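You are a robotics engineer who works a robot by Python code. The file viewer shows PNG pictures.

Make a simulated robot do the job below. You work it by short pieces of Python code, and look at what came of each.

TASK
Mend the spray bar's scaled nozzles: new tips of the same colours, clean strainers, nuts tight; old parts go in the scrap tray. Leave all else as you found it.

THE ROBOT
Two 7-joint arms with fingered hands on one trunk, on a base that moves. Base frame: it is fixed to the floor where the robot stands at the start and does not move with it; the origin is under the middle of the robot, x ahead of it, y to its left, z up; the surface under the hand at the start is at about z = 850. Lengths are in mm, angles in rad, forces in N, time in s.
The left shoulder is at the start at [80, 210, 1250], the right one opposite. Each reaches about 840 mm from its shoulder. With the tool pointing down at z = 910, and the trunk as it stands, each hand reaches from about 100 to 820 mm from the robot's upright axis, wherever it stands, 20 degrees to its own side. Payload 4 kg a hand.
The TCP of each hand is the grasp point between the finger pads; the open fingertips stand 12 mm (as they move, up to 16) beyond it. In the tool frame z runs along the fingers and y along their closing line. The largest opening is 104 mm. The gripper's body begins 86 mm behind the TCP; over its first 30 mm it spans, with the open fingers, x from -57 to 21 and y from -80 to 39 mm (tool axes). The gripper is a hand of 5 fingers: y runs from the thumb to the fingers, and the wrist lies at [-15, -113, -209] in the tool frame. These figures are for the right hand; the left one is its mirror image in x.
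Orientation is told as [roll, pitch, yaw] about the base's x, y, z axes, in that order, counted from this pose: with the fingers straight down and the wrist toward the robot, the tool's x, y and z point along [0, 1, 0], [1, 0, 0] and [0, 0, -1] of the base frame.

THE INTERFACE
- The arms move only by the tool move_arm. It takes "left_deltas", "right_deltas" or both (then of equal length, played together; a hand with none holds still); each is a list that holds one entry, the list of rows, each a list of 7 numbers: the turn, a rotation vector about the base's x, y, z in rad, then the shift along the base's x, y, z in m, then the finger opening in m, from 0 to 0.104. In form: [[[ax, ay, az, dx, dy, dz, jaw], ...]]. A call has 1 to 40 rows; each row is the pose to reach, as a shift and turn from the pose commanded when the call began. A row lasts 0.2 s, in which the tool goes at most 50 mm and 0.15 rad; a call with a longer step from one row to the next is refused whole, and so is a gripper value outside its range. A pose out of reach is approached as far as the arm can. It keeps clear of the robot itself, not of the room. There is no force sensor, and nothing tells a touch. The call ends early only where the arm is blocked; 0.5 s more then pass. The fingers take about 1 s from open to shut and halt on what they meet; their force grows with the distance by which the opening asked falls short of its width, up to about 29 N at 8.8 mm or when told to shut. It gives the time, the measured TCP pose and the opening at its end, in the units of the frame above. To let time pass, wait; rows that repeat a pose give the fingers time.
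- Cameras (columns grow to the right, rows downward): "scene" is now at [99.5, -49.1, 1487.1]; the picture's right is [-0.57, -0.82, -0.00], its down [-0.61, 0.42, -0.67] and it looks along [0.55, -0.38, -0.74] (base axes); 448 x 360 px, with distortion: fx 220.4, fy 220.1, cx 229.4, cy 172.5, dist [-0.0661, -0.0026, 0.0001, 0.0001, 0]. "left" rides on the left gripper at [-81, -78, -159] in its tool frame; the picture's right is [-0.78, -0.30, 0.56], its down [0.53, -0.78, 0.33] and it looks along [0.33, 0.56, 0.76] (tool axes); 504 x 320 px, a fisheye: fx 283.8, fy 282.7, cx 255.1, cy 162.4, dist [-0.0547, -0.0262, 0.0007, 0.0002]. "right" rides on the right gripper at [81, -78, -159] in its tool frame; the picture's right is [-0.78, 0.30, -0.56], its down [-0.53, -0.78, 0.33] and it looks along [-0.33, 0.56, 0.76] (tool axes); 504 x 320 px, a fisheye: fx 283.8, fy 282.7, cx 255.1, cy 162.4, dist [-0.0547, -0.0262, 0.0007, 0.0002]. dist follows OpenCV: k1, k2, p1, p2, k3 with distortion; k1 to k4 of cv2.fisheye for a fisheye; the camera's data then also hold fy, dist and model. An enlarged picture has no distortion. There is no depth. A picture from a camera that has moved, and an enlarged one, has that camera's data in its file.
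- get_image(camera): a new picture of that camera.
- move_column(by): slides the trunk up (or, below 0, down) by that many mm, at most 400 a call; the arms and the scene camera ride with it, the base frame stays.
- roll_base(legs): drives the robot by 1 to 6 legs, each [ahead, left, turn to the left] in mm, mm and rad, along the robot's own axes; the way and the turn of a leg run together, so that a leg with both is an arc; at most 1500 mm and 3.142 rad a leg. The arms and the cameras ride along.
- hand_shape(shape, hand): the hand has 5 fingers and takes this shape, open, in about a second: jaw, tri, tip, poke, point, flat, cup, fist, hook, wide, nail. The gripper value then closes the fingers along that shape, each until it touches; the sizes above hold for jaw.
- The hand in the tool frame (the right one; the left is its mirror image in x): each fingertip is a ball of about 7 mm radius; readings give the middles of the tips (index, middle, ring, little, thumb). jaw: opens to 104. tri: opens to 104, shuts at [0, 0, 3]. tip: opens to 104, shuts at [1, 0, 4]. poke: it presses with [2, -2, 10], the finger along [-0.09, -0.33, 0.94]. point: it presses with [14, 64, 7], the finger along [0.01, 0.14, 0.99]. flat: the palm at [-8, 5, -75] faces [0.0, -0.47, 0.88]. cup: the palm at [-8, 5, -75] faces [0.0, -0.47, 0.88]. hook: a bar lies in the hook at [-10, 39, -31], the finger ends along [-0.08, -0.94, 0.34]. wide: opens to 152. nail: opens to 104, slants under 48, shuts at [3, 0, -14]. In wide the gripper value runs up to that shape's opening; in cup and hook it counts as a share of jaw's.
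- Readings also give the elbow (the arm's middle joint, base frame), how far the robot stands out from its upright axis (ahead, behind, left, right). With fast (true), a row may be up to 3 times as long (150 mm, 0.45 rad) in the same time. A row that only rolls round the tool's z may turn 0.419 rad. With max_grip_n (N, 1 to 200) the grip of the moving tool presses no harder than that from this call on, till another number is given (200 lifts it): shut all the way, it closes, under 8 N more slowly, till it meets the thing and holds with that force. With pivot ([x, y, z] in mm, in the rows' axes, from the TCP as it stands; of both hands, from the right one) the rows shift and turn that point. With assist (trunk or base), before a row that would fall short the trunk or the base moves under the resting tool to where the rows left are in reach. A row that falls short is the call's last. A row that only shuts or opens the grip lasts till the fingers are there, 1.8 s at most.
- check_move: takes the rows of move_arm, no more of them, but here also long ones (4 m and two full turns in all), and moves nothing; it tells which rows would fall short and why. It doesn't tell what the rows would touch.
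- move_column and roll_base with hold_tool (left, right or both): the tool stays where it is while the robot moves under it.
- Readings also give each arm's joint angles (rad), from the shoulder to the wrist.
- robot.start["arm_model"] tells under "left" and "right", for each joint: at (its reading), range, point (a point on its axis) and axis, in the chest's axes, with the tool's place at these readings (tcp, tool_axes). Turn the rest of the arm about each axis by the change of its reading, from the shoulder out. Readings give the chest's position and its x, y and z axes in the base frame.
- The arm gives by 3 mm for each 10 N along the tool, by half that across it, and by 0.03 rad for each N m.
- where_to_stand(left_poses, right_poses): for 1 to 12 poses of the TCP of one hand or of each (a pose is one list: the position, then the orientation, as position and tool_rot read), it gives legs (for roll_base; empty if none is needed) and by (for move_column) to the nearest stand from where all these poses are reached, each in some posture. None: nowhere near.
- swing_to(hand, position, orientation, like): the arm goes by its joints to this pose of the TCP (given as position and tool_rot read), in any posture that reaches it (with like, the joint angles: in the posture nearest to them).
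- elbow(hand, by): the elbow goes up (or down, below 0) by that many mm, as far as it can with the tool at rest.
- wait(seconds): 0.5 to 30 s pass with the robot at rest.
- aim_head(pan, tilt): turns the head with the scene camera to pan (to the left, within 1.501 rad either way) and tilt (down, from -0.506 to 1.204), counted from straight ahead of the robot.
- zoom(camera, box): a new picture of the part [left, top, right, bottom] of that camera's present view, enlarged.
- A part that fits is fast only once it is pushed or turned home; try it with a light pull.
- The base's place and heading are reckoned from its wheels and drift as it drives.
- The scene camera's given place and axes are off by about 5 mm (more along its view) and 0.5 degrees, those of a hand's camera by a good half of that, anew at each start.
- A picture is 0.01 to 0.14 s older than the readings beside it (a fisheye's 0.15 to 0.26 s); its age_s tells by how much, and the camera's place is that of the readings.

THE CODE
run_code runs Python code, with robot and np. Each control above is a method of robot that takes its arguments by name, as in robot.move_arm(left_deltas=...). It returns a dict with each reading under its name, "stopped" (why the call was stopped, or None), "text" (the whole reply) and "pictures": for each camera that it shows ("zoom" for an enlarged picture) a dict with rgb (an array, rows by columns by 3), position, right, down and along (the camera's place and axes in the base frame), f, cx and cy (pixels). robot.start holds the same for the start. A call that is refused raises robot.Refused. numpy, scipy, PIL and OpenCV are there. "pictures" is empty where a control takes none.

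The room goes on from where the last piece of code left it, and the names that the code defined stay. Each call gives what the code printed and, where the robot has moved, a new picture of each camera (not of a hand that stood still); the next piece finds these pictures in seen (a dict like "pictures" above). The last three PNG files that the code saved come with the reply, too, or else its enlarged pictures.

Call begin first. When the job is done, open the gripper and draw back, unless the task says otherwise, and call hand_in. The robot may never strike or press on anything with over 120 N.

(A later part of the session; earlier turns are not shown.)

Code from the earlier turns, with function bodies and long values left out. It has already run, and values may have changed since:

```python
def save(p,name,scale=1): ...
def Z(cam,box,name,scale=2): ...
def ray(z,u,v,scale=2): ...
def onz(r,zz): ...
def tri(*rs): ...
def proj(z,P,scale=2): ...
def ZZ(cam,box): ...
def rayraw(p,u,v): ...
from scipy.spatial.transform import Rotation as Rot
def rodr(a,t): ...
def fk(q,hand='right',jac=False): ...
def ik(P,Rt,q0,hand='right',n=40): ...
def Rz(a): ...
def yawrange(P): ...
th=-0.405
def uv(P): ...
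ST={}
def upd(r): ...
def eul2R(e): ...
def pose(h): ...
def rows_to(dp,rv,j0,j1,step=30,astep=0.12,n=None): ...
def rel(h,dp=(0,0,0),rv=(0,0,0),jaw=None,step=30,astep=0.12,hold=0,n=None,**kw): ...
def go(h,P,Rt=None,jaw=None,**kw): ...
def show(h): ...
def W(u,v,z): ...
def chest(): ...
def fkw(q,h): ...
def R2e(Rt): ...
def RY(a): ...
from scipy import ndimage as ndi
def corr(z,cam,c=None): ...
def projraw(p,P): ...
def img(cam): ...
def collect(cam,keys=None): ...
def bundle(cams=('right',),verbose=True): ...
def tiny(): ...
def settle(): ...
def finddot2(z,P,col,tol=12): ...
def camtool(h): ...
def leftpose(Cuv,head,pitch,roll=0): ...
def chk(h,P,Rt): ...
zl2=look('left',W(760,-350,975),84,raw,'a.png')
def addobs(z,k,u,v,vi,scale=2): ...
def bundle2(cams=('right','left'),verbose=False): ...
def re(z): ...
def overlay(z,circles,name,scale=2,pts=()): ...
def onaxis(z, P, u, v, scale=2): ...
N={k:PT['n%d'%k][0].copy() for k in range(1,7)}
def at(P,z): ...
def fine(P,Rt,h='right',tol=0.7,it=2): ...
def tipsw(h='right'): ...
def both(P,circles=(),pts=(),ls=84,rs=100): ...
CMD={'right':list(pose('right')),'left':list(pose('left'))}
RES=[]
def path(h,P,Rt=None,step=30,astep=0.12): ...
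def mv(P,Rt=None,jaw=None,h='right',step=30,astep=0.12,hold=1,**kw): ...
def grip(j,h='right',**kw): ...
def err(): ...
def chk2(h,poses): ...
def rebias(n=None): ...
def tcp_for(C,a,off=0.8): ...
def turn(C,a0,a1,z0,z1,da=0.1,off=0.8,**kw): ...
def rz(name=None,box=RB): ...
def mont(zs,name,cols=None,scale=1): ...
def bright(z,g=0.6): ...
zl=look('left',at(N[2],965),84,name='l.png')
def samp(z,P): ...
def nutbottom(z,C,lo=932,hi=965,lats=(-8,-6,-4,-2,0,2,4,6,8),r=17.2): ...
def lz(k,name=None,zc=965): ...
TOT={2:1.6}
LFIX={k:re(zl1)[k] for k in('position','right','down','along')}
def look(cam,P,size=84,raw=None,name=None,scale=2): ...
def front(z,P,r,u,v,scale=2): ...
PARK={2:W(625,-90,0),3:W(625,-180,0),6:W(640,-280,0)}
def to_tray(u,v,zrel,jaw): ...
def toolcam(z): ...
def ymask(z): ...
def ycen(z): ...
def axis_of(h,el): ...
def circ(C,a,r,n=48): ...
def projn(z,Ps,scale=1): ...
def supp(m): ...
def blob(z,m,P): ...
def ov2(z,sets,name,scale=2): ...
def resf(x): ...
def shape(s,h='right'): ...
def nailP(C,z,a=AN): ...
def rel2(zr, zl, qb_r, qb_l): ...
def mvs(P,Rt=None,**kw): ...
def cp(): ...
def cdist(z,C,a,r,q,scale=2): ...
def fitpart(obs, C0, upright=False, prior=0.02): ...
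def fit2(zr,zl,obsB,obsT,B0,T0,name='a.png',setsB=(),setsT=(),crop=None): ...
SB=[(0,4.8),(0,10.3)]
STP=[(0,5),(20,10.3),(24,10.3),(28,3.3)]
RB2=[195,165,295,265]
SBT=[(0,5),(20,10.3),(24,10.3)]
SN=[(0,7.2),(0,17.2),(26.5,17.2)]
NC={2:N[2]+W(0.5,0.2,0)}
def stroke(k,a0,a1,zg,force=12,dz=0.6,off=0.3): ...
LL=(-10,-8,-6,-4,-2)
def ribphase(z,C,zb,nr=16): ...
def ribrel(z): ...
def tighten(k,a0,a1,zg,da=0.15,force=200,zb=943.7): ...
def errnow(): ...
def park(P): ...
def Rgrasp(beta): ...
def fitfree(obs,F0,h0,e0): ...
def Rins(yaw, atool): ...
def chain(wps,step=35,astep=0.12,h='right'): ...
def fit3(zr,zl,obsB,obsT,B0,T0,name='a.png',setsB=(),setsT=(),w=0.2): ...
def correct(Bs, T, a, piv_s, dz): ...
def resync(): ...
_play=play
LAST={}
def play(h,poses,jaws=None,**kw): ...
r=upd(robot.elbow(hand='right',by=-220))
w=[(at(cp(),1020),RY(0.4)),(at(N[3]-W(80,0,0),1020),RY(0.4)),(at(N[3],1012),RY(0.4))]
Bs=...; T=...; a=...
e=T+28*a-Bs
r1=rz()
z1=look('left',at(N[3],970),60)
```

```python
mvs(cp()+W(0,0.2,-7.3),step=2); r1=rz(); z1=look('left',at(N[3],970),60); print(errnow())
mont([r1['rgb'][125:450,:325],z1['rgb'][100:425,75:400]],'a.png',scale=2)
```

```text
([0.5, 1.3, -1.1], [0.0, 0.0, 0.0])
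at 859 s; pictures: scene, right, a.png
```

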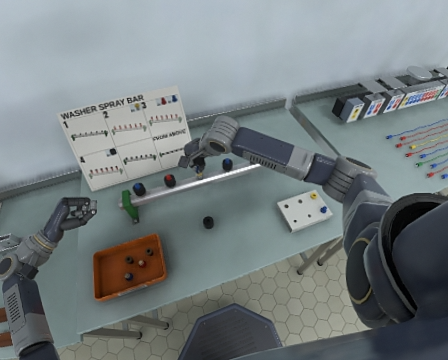

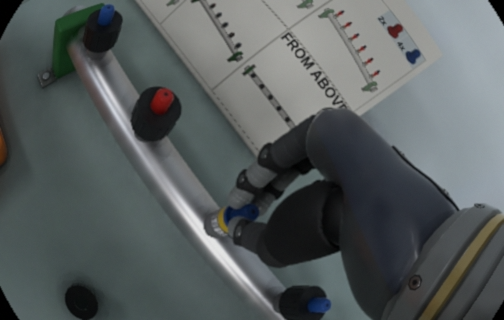

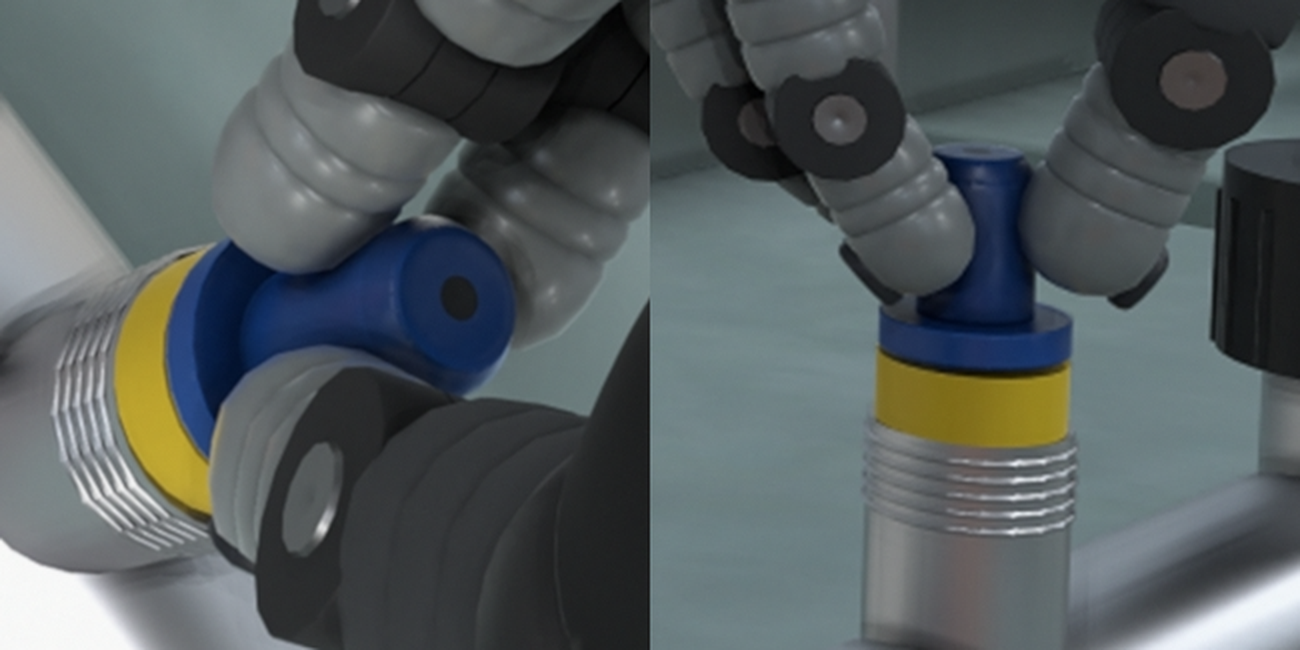

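```python
mv(cp()+[0,0,-1.0]); grip(26); settle(); mvs(cp()+[0,0,30],step=8); z0=look('left',at(N[3],970),60,name='b.png')
mv(at(cp(),1025)); mv(at(PARK[3],1025),RY(0.4),jaw=52); mv(at(PARK[3],900),step=30); mvs(at(PARK[3],868.5),step=10); print(errnow()); r0=rz('a.png')
```

```text
([-1.3, 1.0, 0.4], [1.0, 0.0, 4.0])
at 869 s; pictures: scene, right, b.png, a.png
```

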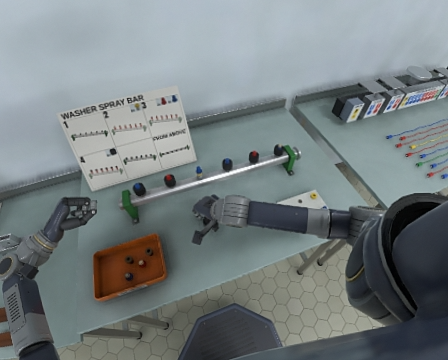

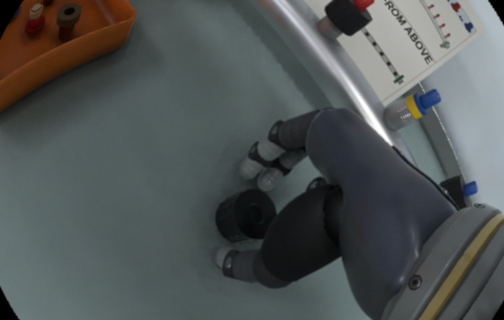

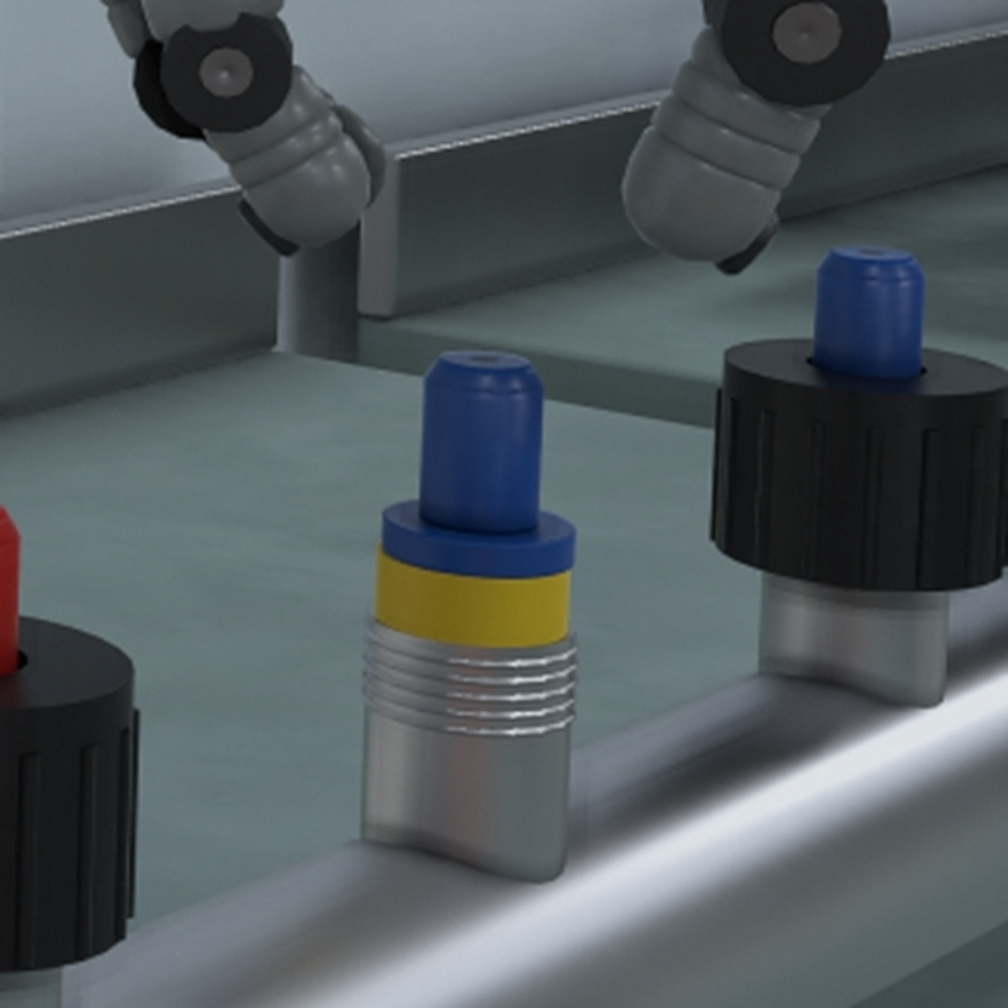

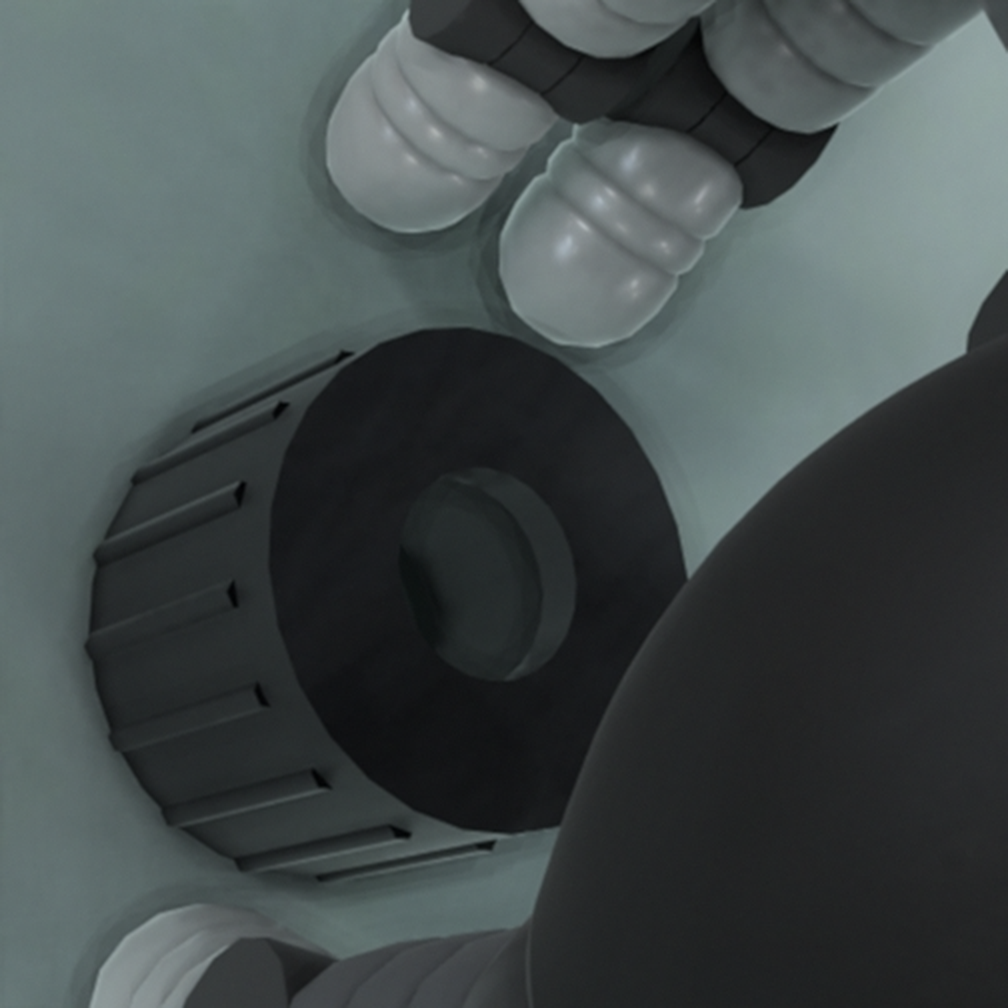

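```python
tc=toolcam(r0); q=onz(ray(tc,488,574),-6.7); print(q)
d=np.array([q[0]-0.2,q[1]-1.0,0]); mv(cp()+RY(0.4)@d+[0,0,-1]); grip(0,max_grip_n=5); settle(); print(ST['right_opening'],ST['right_fingertips'])
mvs(cp()+[0,0,15],step=6)
mv(at(cp(),1030),step=30); mv(at(NC[3],1030),step=30); mvs(at(NC[3],1012),step=8); print(ST['right_opening'],errnow())
r1=rz('r.png',RB2); z1=look('left',at(N[3],985),60,name='l.png')
```

```text
[-2.94  0.28 -6.7 ]
26.6 [[9.7, 19.6, 2.9], [-9.1, 19.1, 4.9], [-24.9, -6.4, -63.4], [-36.3, -6.3, -69.1], [0.3, -23.2, 2.3]]
26.7 ([-0.5, 0.7, -0.4], [1.0, 0.0, 4.0])
at 879 s; pictures: scene, right, r.png, l.png
```

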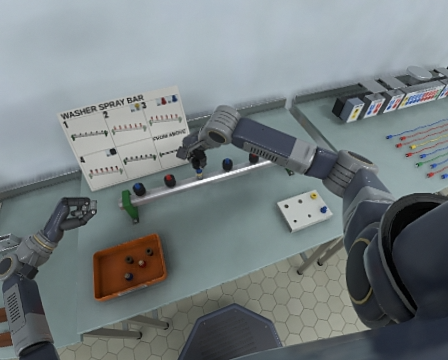

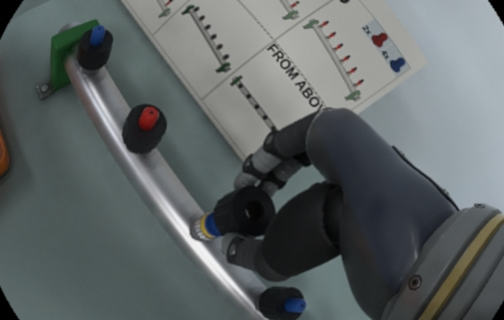

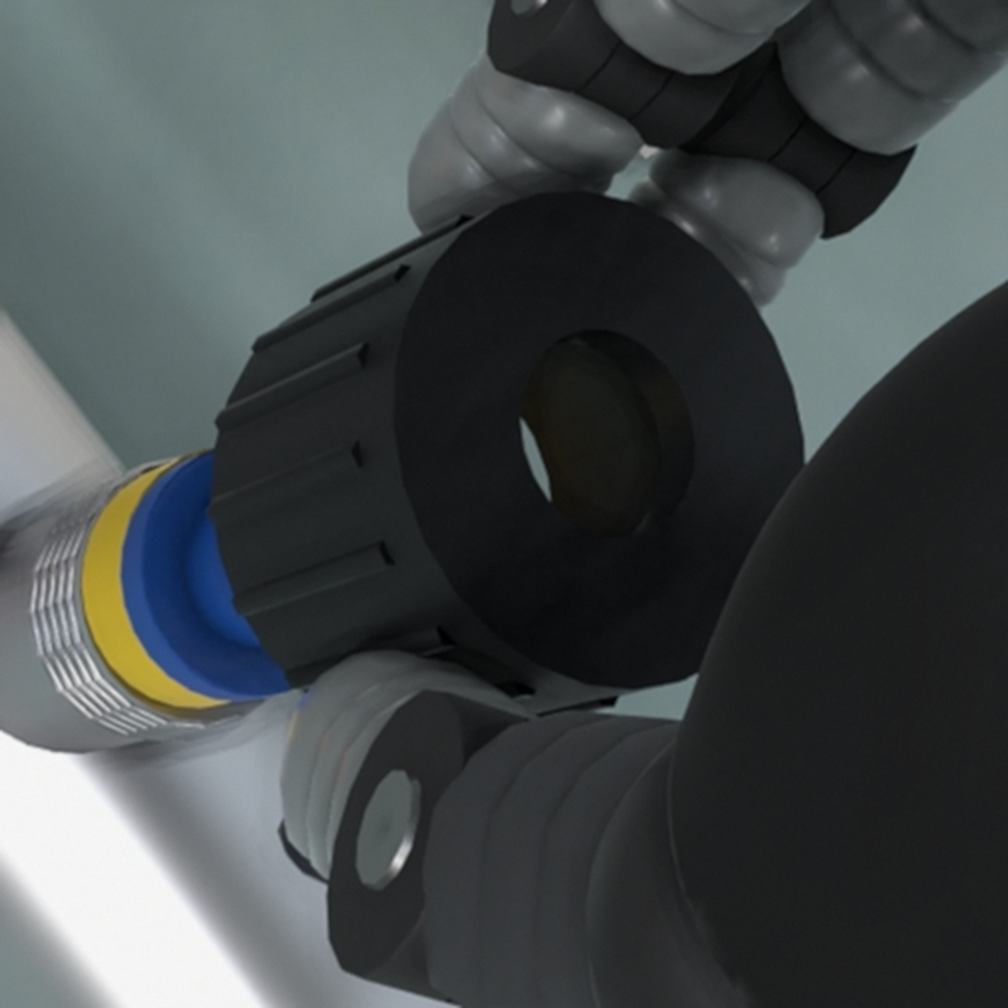

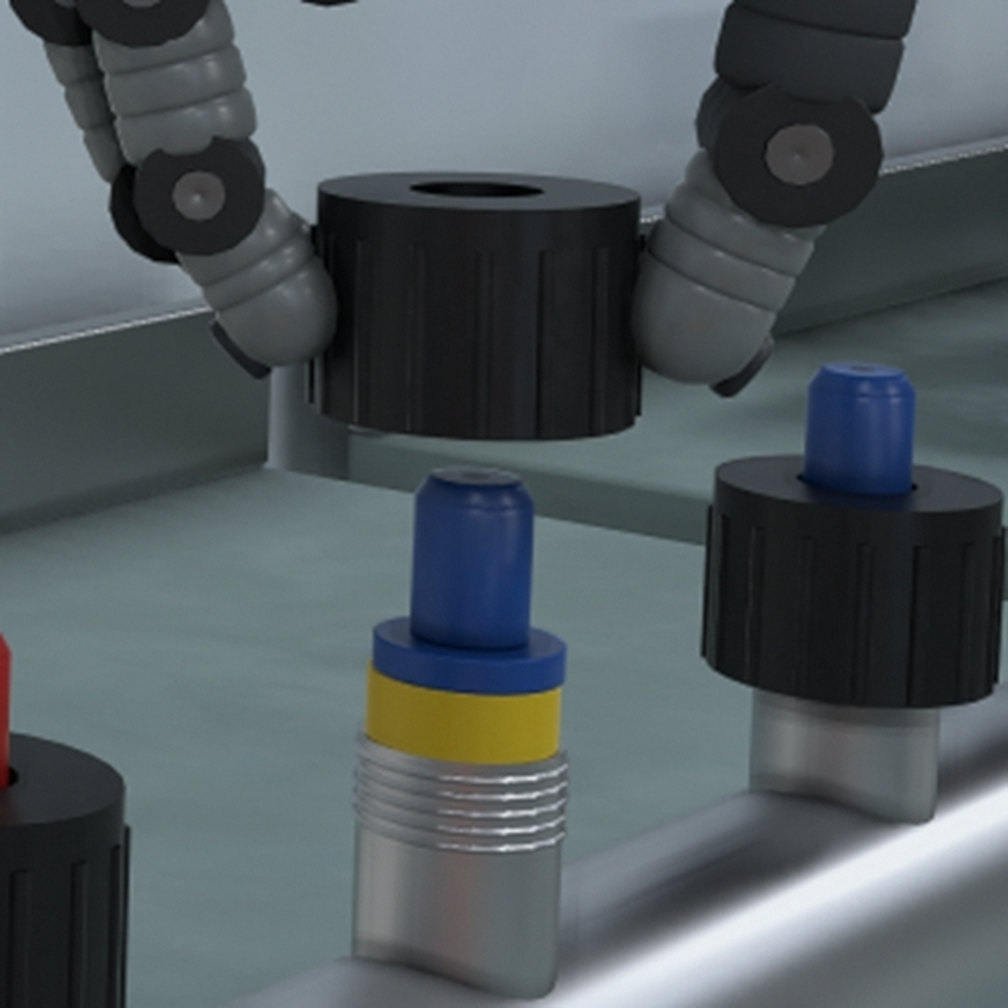

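```python
Bs,T,a=fit2(r1,z1,[('l',0,0,(476,476)),('r',20,10.3,(143,570)),('r',24,10.3,(122,575)),('r',24,10.3,(232,701)),('r',24,10.3,(200,453)),('l',24,10.3,(373,666)),('l',24,10.3,(565,677)),('l',24,10.3,(470,694))],
 [('l',0,0,(477,190)),('r',0,0,(606,433)),('r',0,17.2,(395,410)),('r',0,17.2,(570,192)),('r',0,17.2,(804,460)),('r',0,17.2,(625,687)),('r',26.5,17.2,(213,490)),('r',26.5,17.2,(280,662)),('r',26.5,17.2,(232,390)),('l',0,17.2,(318,186)),('l',0,17.2,(640,197)),('l',26.5,17.2,(490,438)),('l',26.5,17.2,(322,412)),('l',26.5,17.2,(634,424))],N[3],at(N[3],1020),setsB=SBT,setsT=SN,name='b.png')
print('bottom',uv(T+26.5*a-Bs))
e=T+10*a-Bs; e[2]=0; assert np.linalg.norm(e)<4
mv(cp()-e*0.9); zs=[];rs=[]
for dz in (-30,-6):
    mvs(cp()+[0,0,dz],step=3); zs.append(lz(3)); rs.append(rz()); print(errnow(),nutbottom(zs[-1],N[3],940,980))
mont([bright(z) for z in rs+zs],'a.png',cols=2)
```

```text
B [ 763.59 -153.3   985.9 ] T-B [ 0.97  0.9  33.54] tilt deg [-0.86 -0.21] camoff [-1.16 -0.99 -1.34] res [ 1. -4. -1. -1.  4.  4.  2.  4. -1.  1. -2.  3. -1.  0.  1.  1.  1. -1. -2.  0.  3.  1. -4. -1.  1.]
bottom [0.57 0.81 7.04]
([0.3, -0.2, -2.0], [1.0, 0.0, 4.0]) (962.9, 0.91)
([0.1, 0.2, 0.1], [1.0, 0.0, 4.0]) (956.6, 0.59)
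at 883 s; pictures: scene, right, b.png, a.png
```

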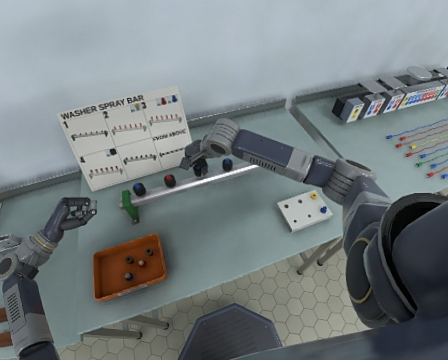

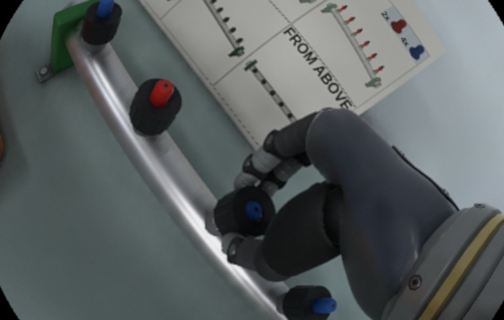

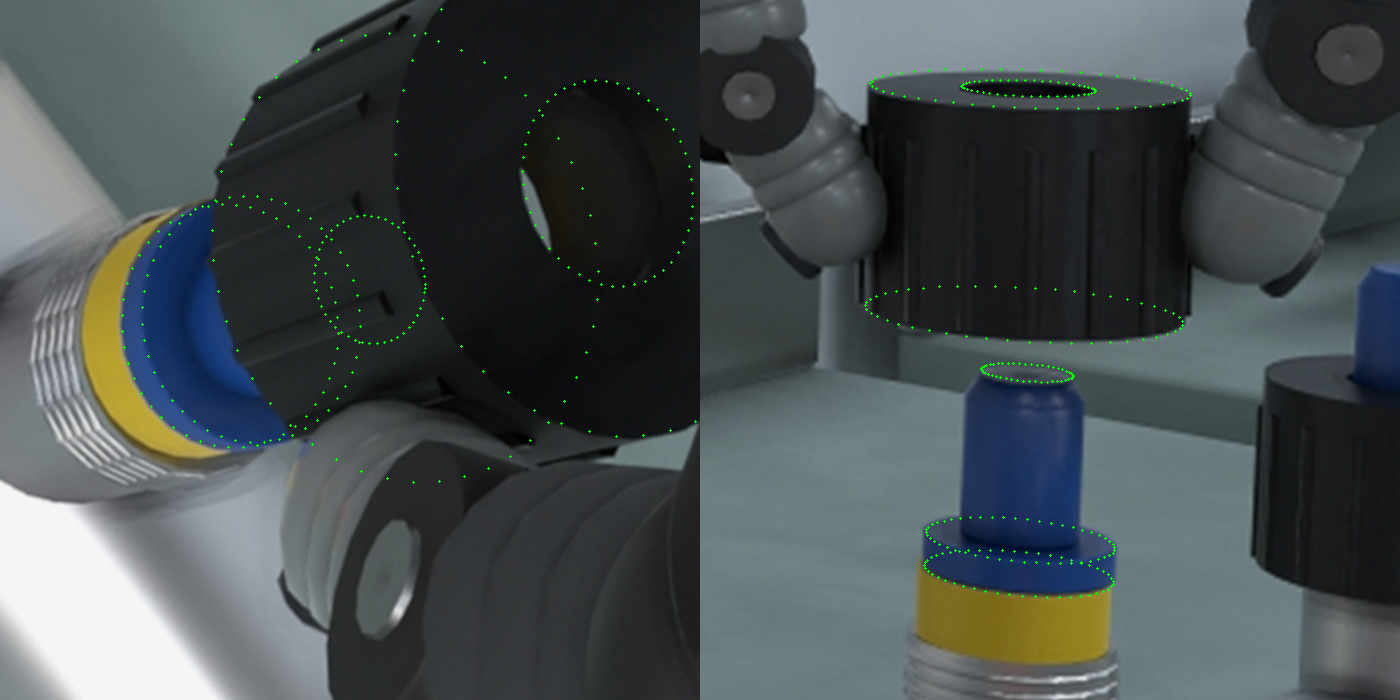

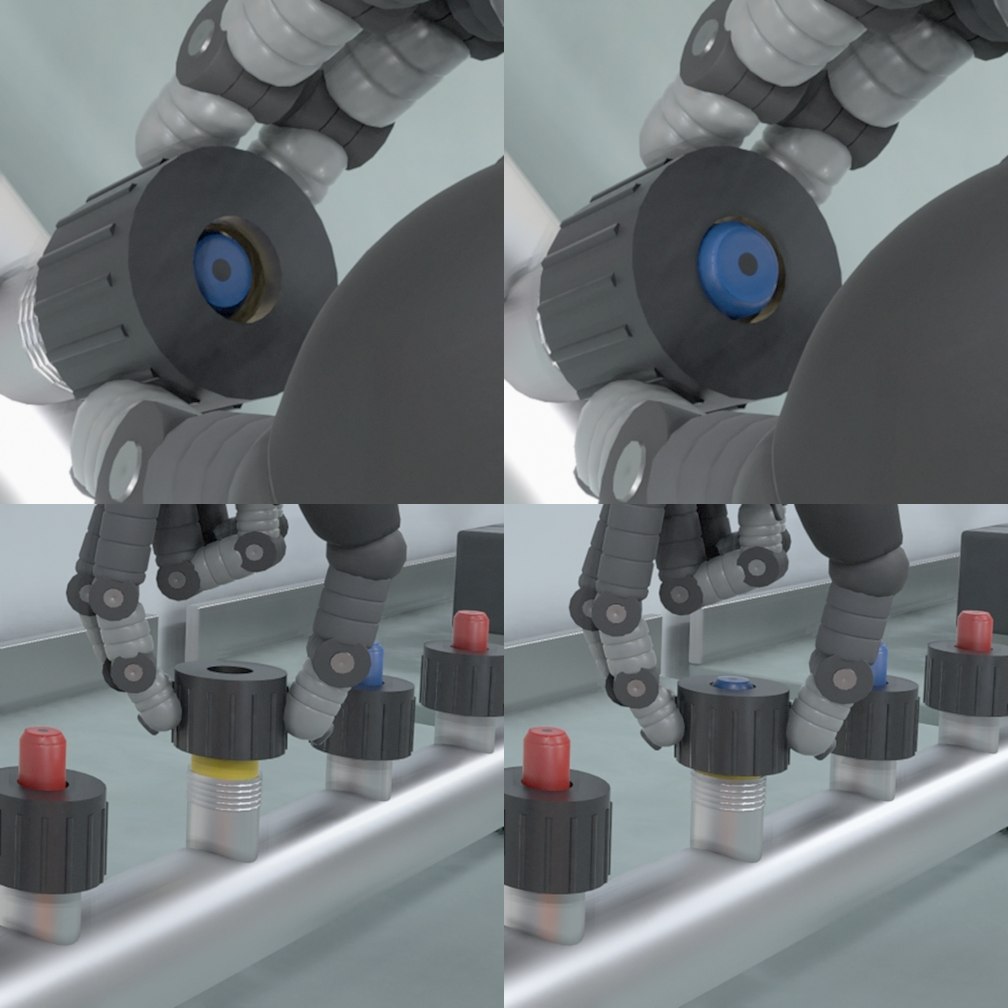

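```python
mv(cp()+W(0.7,0.3,0)); mvs(cp()+[0,0,-7.3],step=2); z1=lz(3); print(errnow(),nutbottom(z1,N[3]))
Cn=cp()+RY(0.4)@np.array([0,-0.3,0]); zc=cp()[2]; print(uv(Cn-N[3]),zc)
turn(Cn,0.4,-0.3,zc,zc-1.0,off=-0.3); settle(); z2=lz(3); print(errnow(),nutbottom(z2,N[3],lats=LL))
NC[3]=N[3]+W(0.6,0.2,0); TOT[3]=-0.7
o=stroke(3,1.2,-0.6,967.5,dz=-0.8); z=lz(3); print(round(TOT[3],2),o,nutbottom(z,N[3],lats=LL),errnow())
P=cp(); mvs(P+[0,0,2.5]); z3=lz(3); print('pull',nutbottom(z3,N[3],lats=LL)); mv(P)
mont([bright(z) for z in (z1,z2,z3)],'a.png')
```

```text
([-1.0, 0.2, -1.6], [2.0, -1.0, 4.0]) (950.35, 0.07)
[  0.69   0.3  -18.07] 968.7
([0.2, 0.0, -0.3], [1.0, -3.0, 2.0]) (949.9, 0.65)
-2.5 27.6 (948.6, 0.4) ([-0.1, 0.4, -1.7], [-4.0, -4.0, 3.0])
pull (948.65, 0.38)
at 899 s; pictures: scene, right, a.png
```

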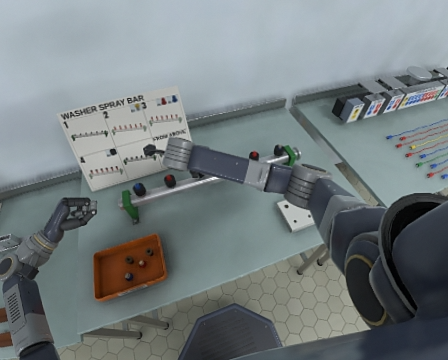

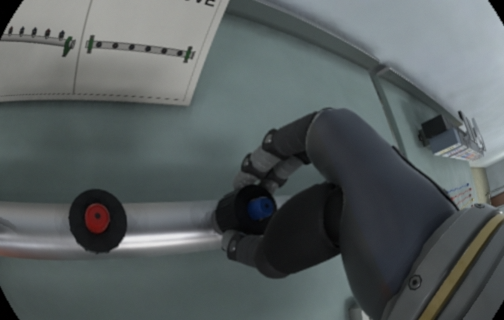

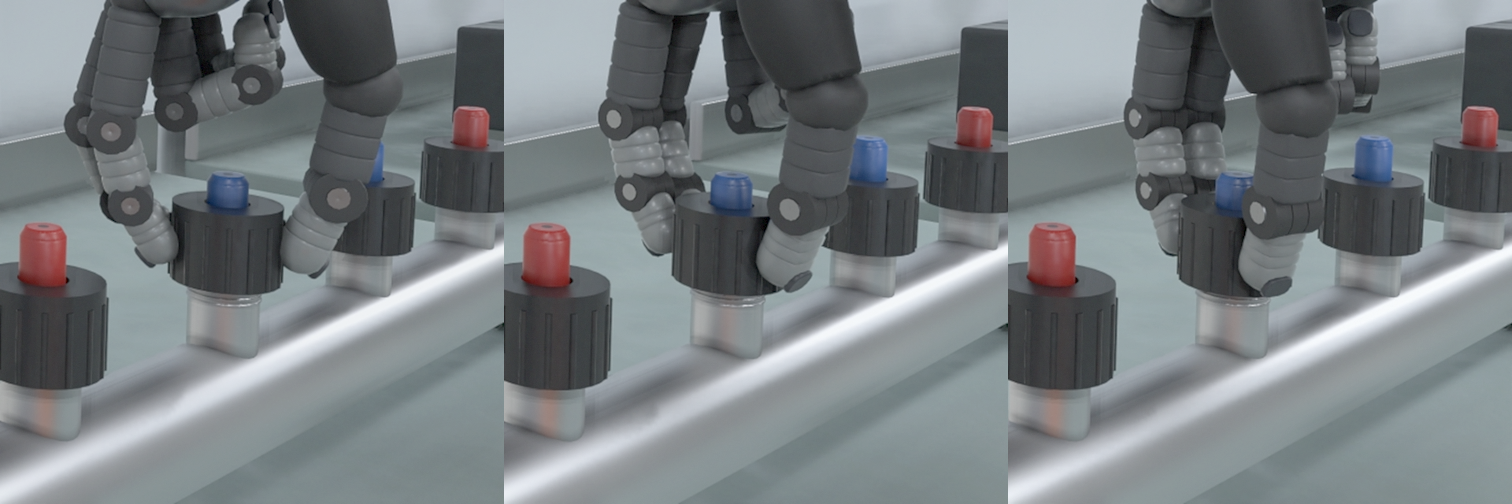

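```python
zs=[]
for i in range(8):
    o=stroke(3,1.2,-0.6,967-0.6*i,dz=-0.6); z=lz(3); b0=nutbottom(z,N[3],lats=LL); zs.append(bright(z)); print(round(TOT[3],2),o,b0,errnow())
mont(zs[-3:],'a.png')
```

```text
-4.3 26.1 (948.7, 0.24) ([-0.3, -1.3, -1.2], [-3.0, -6.0, 4.0])
-6.1 27.3 (948.25, 0.07) ([-0.2, 0.9, -0.4], [2.0, -4.0, 3.0])
-7.9 26.6 (947.8, 0.09) ([0.1, -0.2, -0.3], [-3.0, -9.0, -4.0])
-9.7 28.5 (946.35, 0.22) ([0.6, -0.9, -1.6], [-2.0, -2.0, 3.0])
-11.5 26.6 (946.55, 0.11) ([0.6, 0.8, -1.2], [-4.0, -1.0, -3.0])
-13.3 27.6 (946.0, 0.05) ([-0.4, -2.9, -1.4], [-6.0, -5.0, -0.0])
-15.1 29.9 (945.3, 0.07) ([-0.6, -0.9, -1.9], [-3.0, -3.0, -1.0])
-16.9 27.9 (945.0, 0.04) ([1.0, -0.3, -2.5], [-0.0, -7.0, 5.0])
at 982 s; pictures: scene, right, a.png
```

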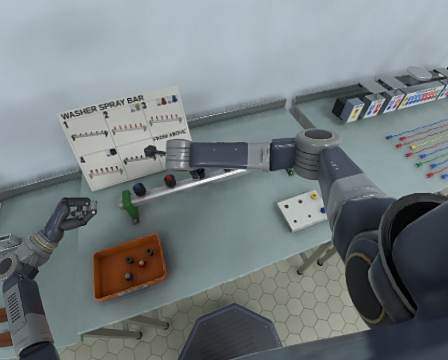

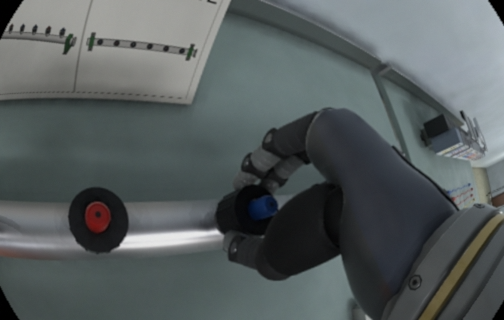

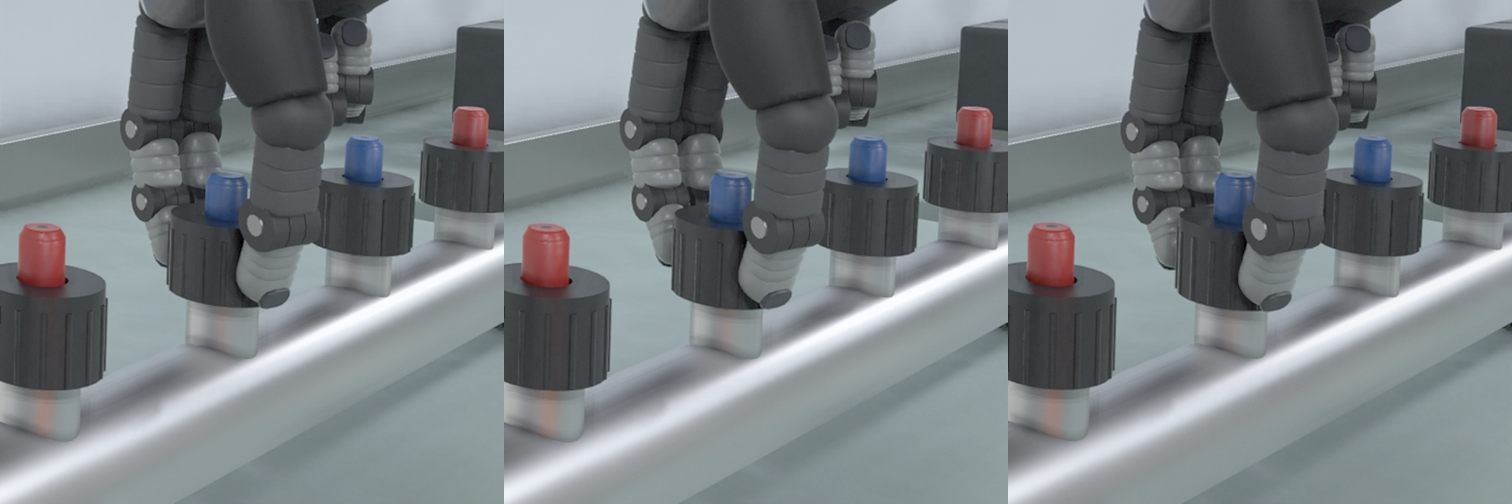

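```python
def tighten2(k,a0,a1,zg,zb,lim=27,da=0.15):
    grip(48); ac=R2e(CMD['right'][1])[2]-th
    turn(NC[k],ac,a0,cp()[2],zg,da=0.15,off=0.3); grip(0,max_grip_n=200); settle()
    a=a0; prev=None; zs=[]
    while True:
        z=lz(k); r=rz(); zs.append(bright(r)); ph=ribphase(z,N[k],zb); e=errnow()
        d=None if prev is None else round((ph[0]-prev+np.pi/16)%(np.pi/8)-np.pi/16,3); prev=ph[0]
        print(round(a,2),'left',ph,'step',d,'hand',ribrel(r),'thumb',ST['right_fingertips'][4][0],e)
        if e[1][2]>=lim: return True,zs
        if a<=a1+1e-6: return False,zs
        turn(NC[k],a,a-da,zg,zg,da=0.08,off=0.3); a-=da; settle()
done,zs=tighten2(3,1.2,-0.3,962.5,944.2)
if not done: print('regrip'); done,zs=tighten2(3,1.2,-0.3,962.5,944.2)
print(done); mont(zs[-6:],'a.png')
```

```text
1.2 left (0.187, 0.51) step None hand (0.036, 0.28) thumb 0.4 ([-1.8, 0.7, -2.2], [4.0, 3.0, -2.0])
1.05 left (0.071, 0.7) step -0.116 hand (-0.092, 0.89) thumb 0.5 ([-2.1, -0.0, -1.3], [0.0, 0.0, 7.0])
0.9 left (-0.121, 0.82) step -0.192 hand (-0.072, 0.78) thumb 0.5 ([-1.8, 0.1, -1.3], [2.0, -3.0, -1.0])
0.75 left (0.138, 0.68) step -0.134 hand (-0.089, 0.77) thumb 0.5 ([0.2, 0.1, -1.8], [4.0, -4.0, 2.0])
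0.6 left (0.005, 0.67) step -0.133 hand (-0.099, 0.77) thumb 0.5 ([0.4, 0.3, -1.8], [6.0, -0.0, 0.0])
0.45 left (-0.113, 0.6) step -0.118 hand (-0.122, 0.73) thumb -0.9 ([0.4, 0.7, -1.8], [4.0, 1.0, 6.0])
0.3 left (0.114, 0.25) step -0.166 hand (-0.134, 1.01) thumb -1.1 ([-0.2, 2.0, -0.3], [3.0, -6.0, 2.0])
0.15 left (0.152, 0.27) step 0.038 hand (-0.146, 0.98) thumb -1.1 ([-0.0, 2.1, -0.3], [-0.0, -4.0, 2.0])
-0.0 left (0.054, 0.25) step -0.098 hand (-0.184, 0.63) thumb -1.1 ([-0.1, 1.5, -2.2], [5.0, -5.0, 6.0])
-0.15 left (0.166, 0.2) step 0.112 hand (-0.167, 0.57) thumb -1.3 ([0.8, 3.4, -2.2], [9.0, -3.0, -2.0])
-0.3 left (0.058, 0.66) step -0.108 hand (0.182, 0.51) thumb -1.9 ([1.4, 3.3, -2.2], [5.0, -3.0, 7.0])
regrip
1.2 left (-0.064, 0.86) step None hand (-0.067, 0.66) thumb 0.8 ([-0.1, -1.4, 0.1], [4.0, 5.0, -4.0])
1.05 left (-0.155, 0.84) step -0.091 hand (-0.174, 1.12) thumb -1.0 ([0.4, 0.3, 0.3], [1.0, -4.0, 9.0])
0.9 left (0.071, 0.65) step -0.167 hand (-0.108, 1.03) thumb -0.5 ([1.1, -0.4, -0.1], [6.0, -4.0, 5.0])
0.75 left (-0.092, 0.52) step -0.163 hand (-0.102, 1.09) thumb 1.7 ([1.2, -0.5, -0.3], [4.0, -2.0, 9.0])
0.6 left (0.16, 0.06) step -0.141 hand (-0.138, 1.28) thumb -0.5 ([1.0, -0.5, -0.4], [3.0, -3.0, 5.0])
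0.45 left (0.031, 0.24) step -0.129 hand (-0.128, 1.16) thumb 0.8 ([1.2, -0.5, -0.4], [2.0, -0.0, 13.0])
0.3 left (-0.071, 0.24) step -0.102 hand (-0.049, 0.74) thumb 1.0 ([-0.7, -2.3, -0.2], [-3.0, -3.0, 10.0])
0.15 left (-0.064, 0.31) step 0.007 hand (0.165, 0.64) thumb -2.1 ([-0.6, -1.6, -0.9], [-1.0, -3.0, 17.0])
-0.0 left (-0.117, 0.44) step -0.053 hand (0.122, 0.7) thumb -1.4 ([-0.9, -3.4, 0.4], [-7.0, -3.0, 9.0])
-0.15 left (0.142, 0.34) step -0.134 hand (0.078, 1.2) thumb -2.0 ([-1.1, -3.2, 0.2], [-6.0, 2.0, 18.0])
-0.3 left (0.054, 0.56) step -0.088 hand (0.025, 0.58) thumb -4.5 ([-1.4, -2.7, 0.1], [-4.0, 1.0, 14.0])
False
at 1021 s; pictures: scene, right, a.png
```

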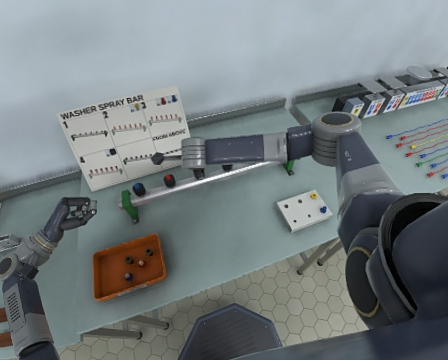

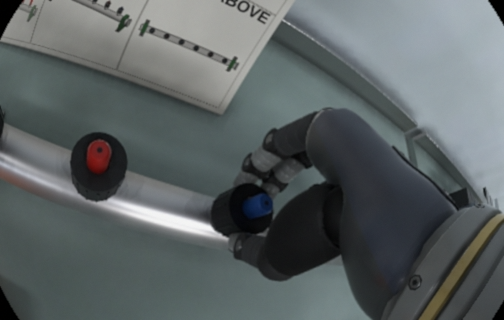

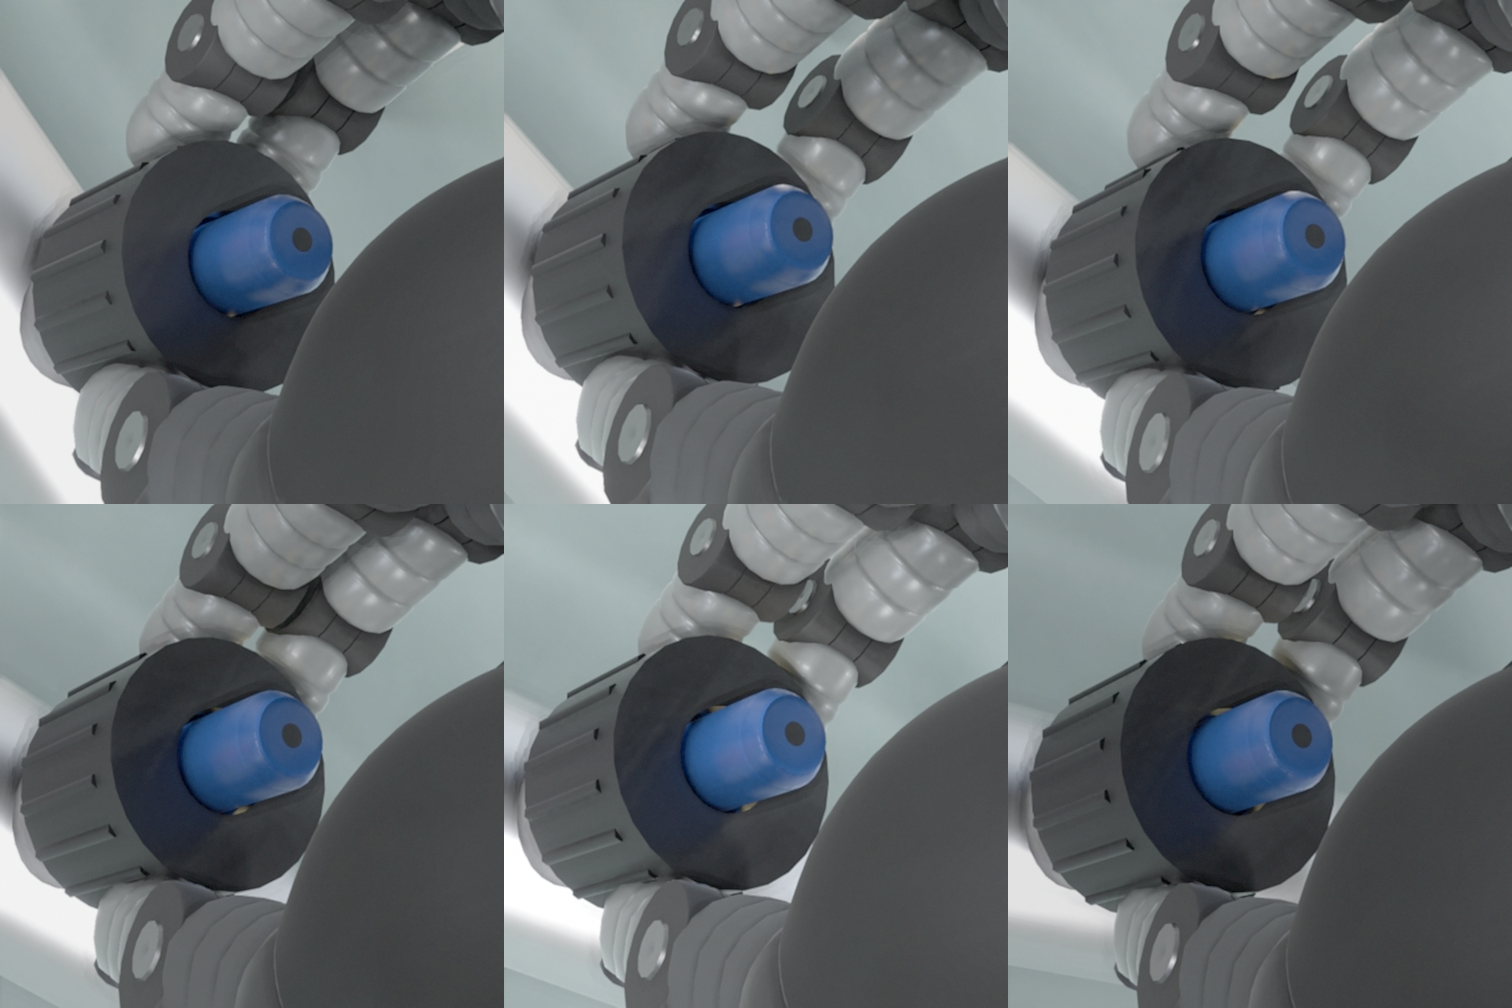

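```python
done,zs=tighten2(3,1.0,0.1,962.5,944.2)
print(done); mont(zs[-6:],'a.png')
```

```text
1.0 left (0.085, 0.53) step None hand (-0.087, 0.64) thumb -0.1 ([1.2, -1.0, 0.1], [8.0, 1.0, 4.0])
0.85 left (0.106, 0.52) step 0.021 hand (0.088, 1.06) thumb -2.7 ([-1.0, 1.4, 0.5], [7.0, 2.0, 8.0])
0.7 left (0.112, 0.48) step 0.006 hand (-0.001, 0.81) thumb -3.7 ([-1.5, 0.3, 0.5], [10.0, -2.0, 14.0])
0.55 left (0.042, 0.67) step -0.07 hand (0.022, 0.75) thumb -3.0 ([-0.7, -0.2, 0.7], [3.0, -6.0, 22.0])
0.4 left (-0.029, 0.62) step -0.071 hand (0.117, 1.05) thumb -0.2 ([2.8, -3.3, -1.7], [-0.0, -10.0, 12.0])
0.25 left (-0.04, 0.66) step -0.011 hand (-0.077, 0.97) thumb -4.4 ([2.0, -2.4, 0.6], [-4.0, -11.0, 13.0])
0.1 left (-0.072, 0.47) step -0.032 hand (-0.185, 1.18) thumb -5.3 ([1.6, -2.1, 0.5], [-2.0, -7.0, 23.0])
False
at 1035 s; pictures: scene, right, a.png
```

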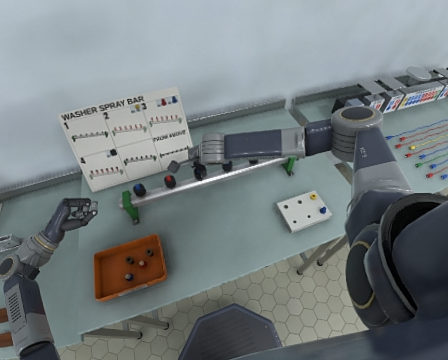

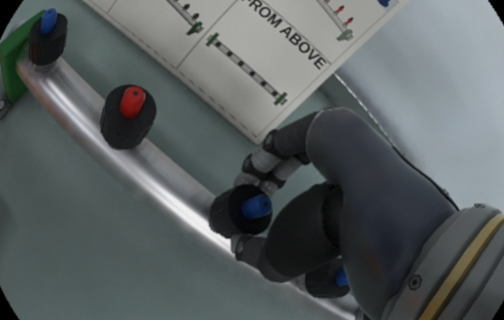

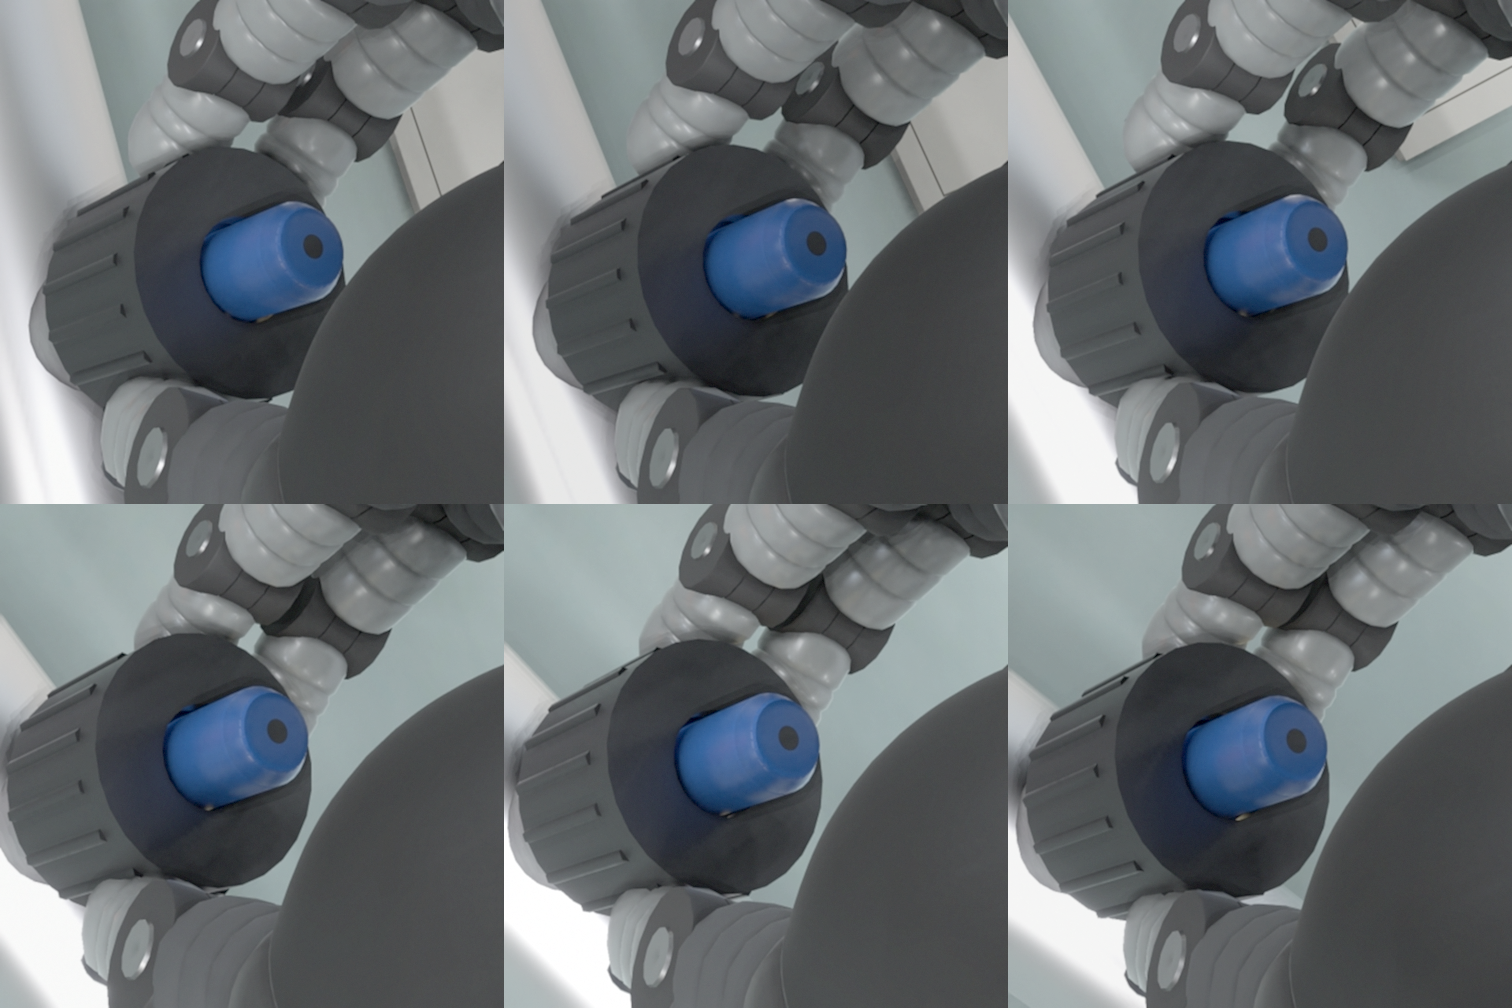

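```python
grip(50); settle(); mv(at(cp(),1030),step=15); settle()
def edge_fine(z,C,zb,r=17.2,lats=np.linspace(-7,7,29)):
    n=z['position']-C; n[2]=0; n/=np.linalg.norm(n); t=np.cross([0,0,1],n); hs=np.arange(zb-2.5,zb+2.5,0.02); out=[]
    for l in lats:
        B=C+t*l+n*np.sqrt(r*r-l*l); q=projn(z,np.c_[np.tile(B[:2],(len(hs),1)),hs]); a=z['rgb'].astype(np.float32).mean(2)
        g=ndi.map_coordinates(a,[q[:,1],q[:,0]],order=3); lo=g[-50:].mean(); hi=g[30:70].mean()
        out.append(hs[70]+0.02*np.clip((g[70:]-lo)/(hi-lo),-0.2,1.2).sum())
    return float(np.median(out))
def fixz(z): o=dict(z); o.update(LFIX); return o
def zsame(z0,P):
    # same box as an earlier picture is not stored; take the box about the same point
    return look('left',P,84)
Z0a=fixz(zl); Z0b=fixz(zl2)
def heights(za,zb_): return np.array([edge_fine(za,N[2],943.7),edge_fine(za,N[3],944.2),edge_fine(zb_,N[3],944.2),edge_fine(zb_,N[4],944.8),edge_fine(zb_,N[5],945.3),edge_fine(zb_,N[6],945.8,lats=np.linspace(-5,7,25))])
H0=heights(Z0a,Z0b); print('start',H0)
for i in range(3):
    za=look('left',W(764,-52,965),84); zb_=look('left',W(760,-350,975),84); print('now-start',(heights(za,zb_)-H0).round(3).tolist()); settle()
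save(za,'a.png',2)
```

```text
code103:8: RuntimeWarning: invalid value encountered in divide
  out.append(hs[70]+0.02*np.clip((g[70:]-lo)/(hi-lo),-0.2,1.2).sum())
start [943.67 944.17    nan 944.78 945.27 945.83]
now-start [-0.304, -0.21, nan, -0.055, 0.006, -0.141]
now-start [-0.381, -0.263, nan, -0.116, -0.117, -0.146]
now-start [-0.336, -0.256, nan, -0.119, -0.122, -0.141]
at 1041 s; pictures: scene, right, a.png
```

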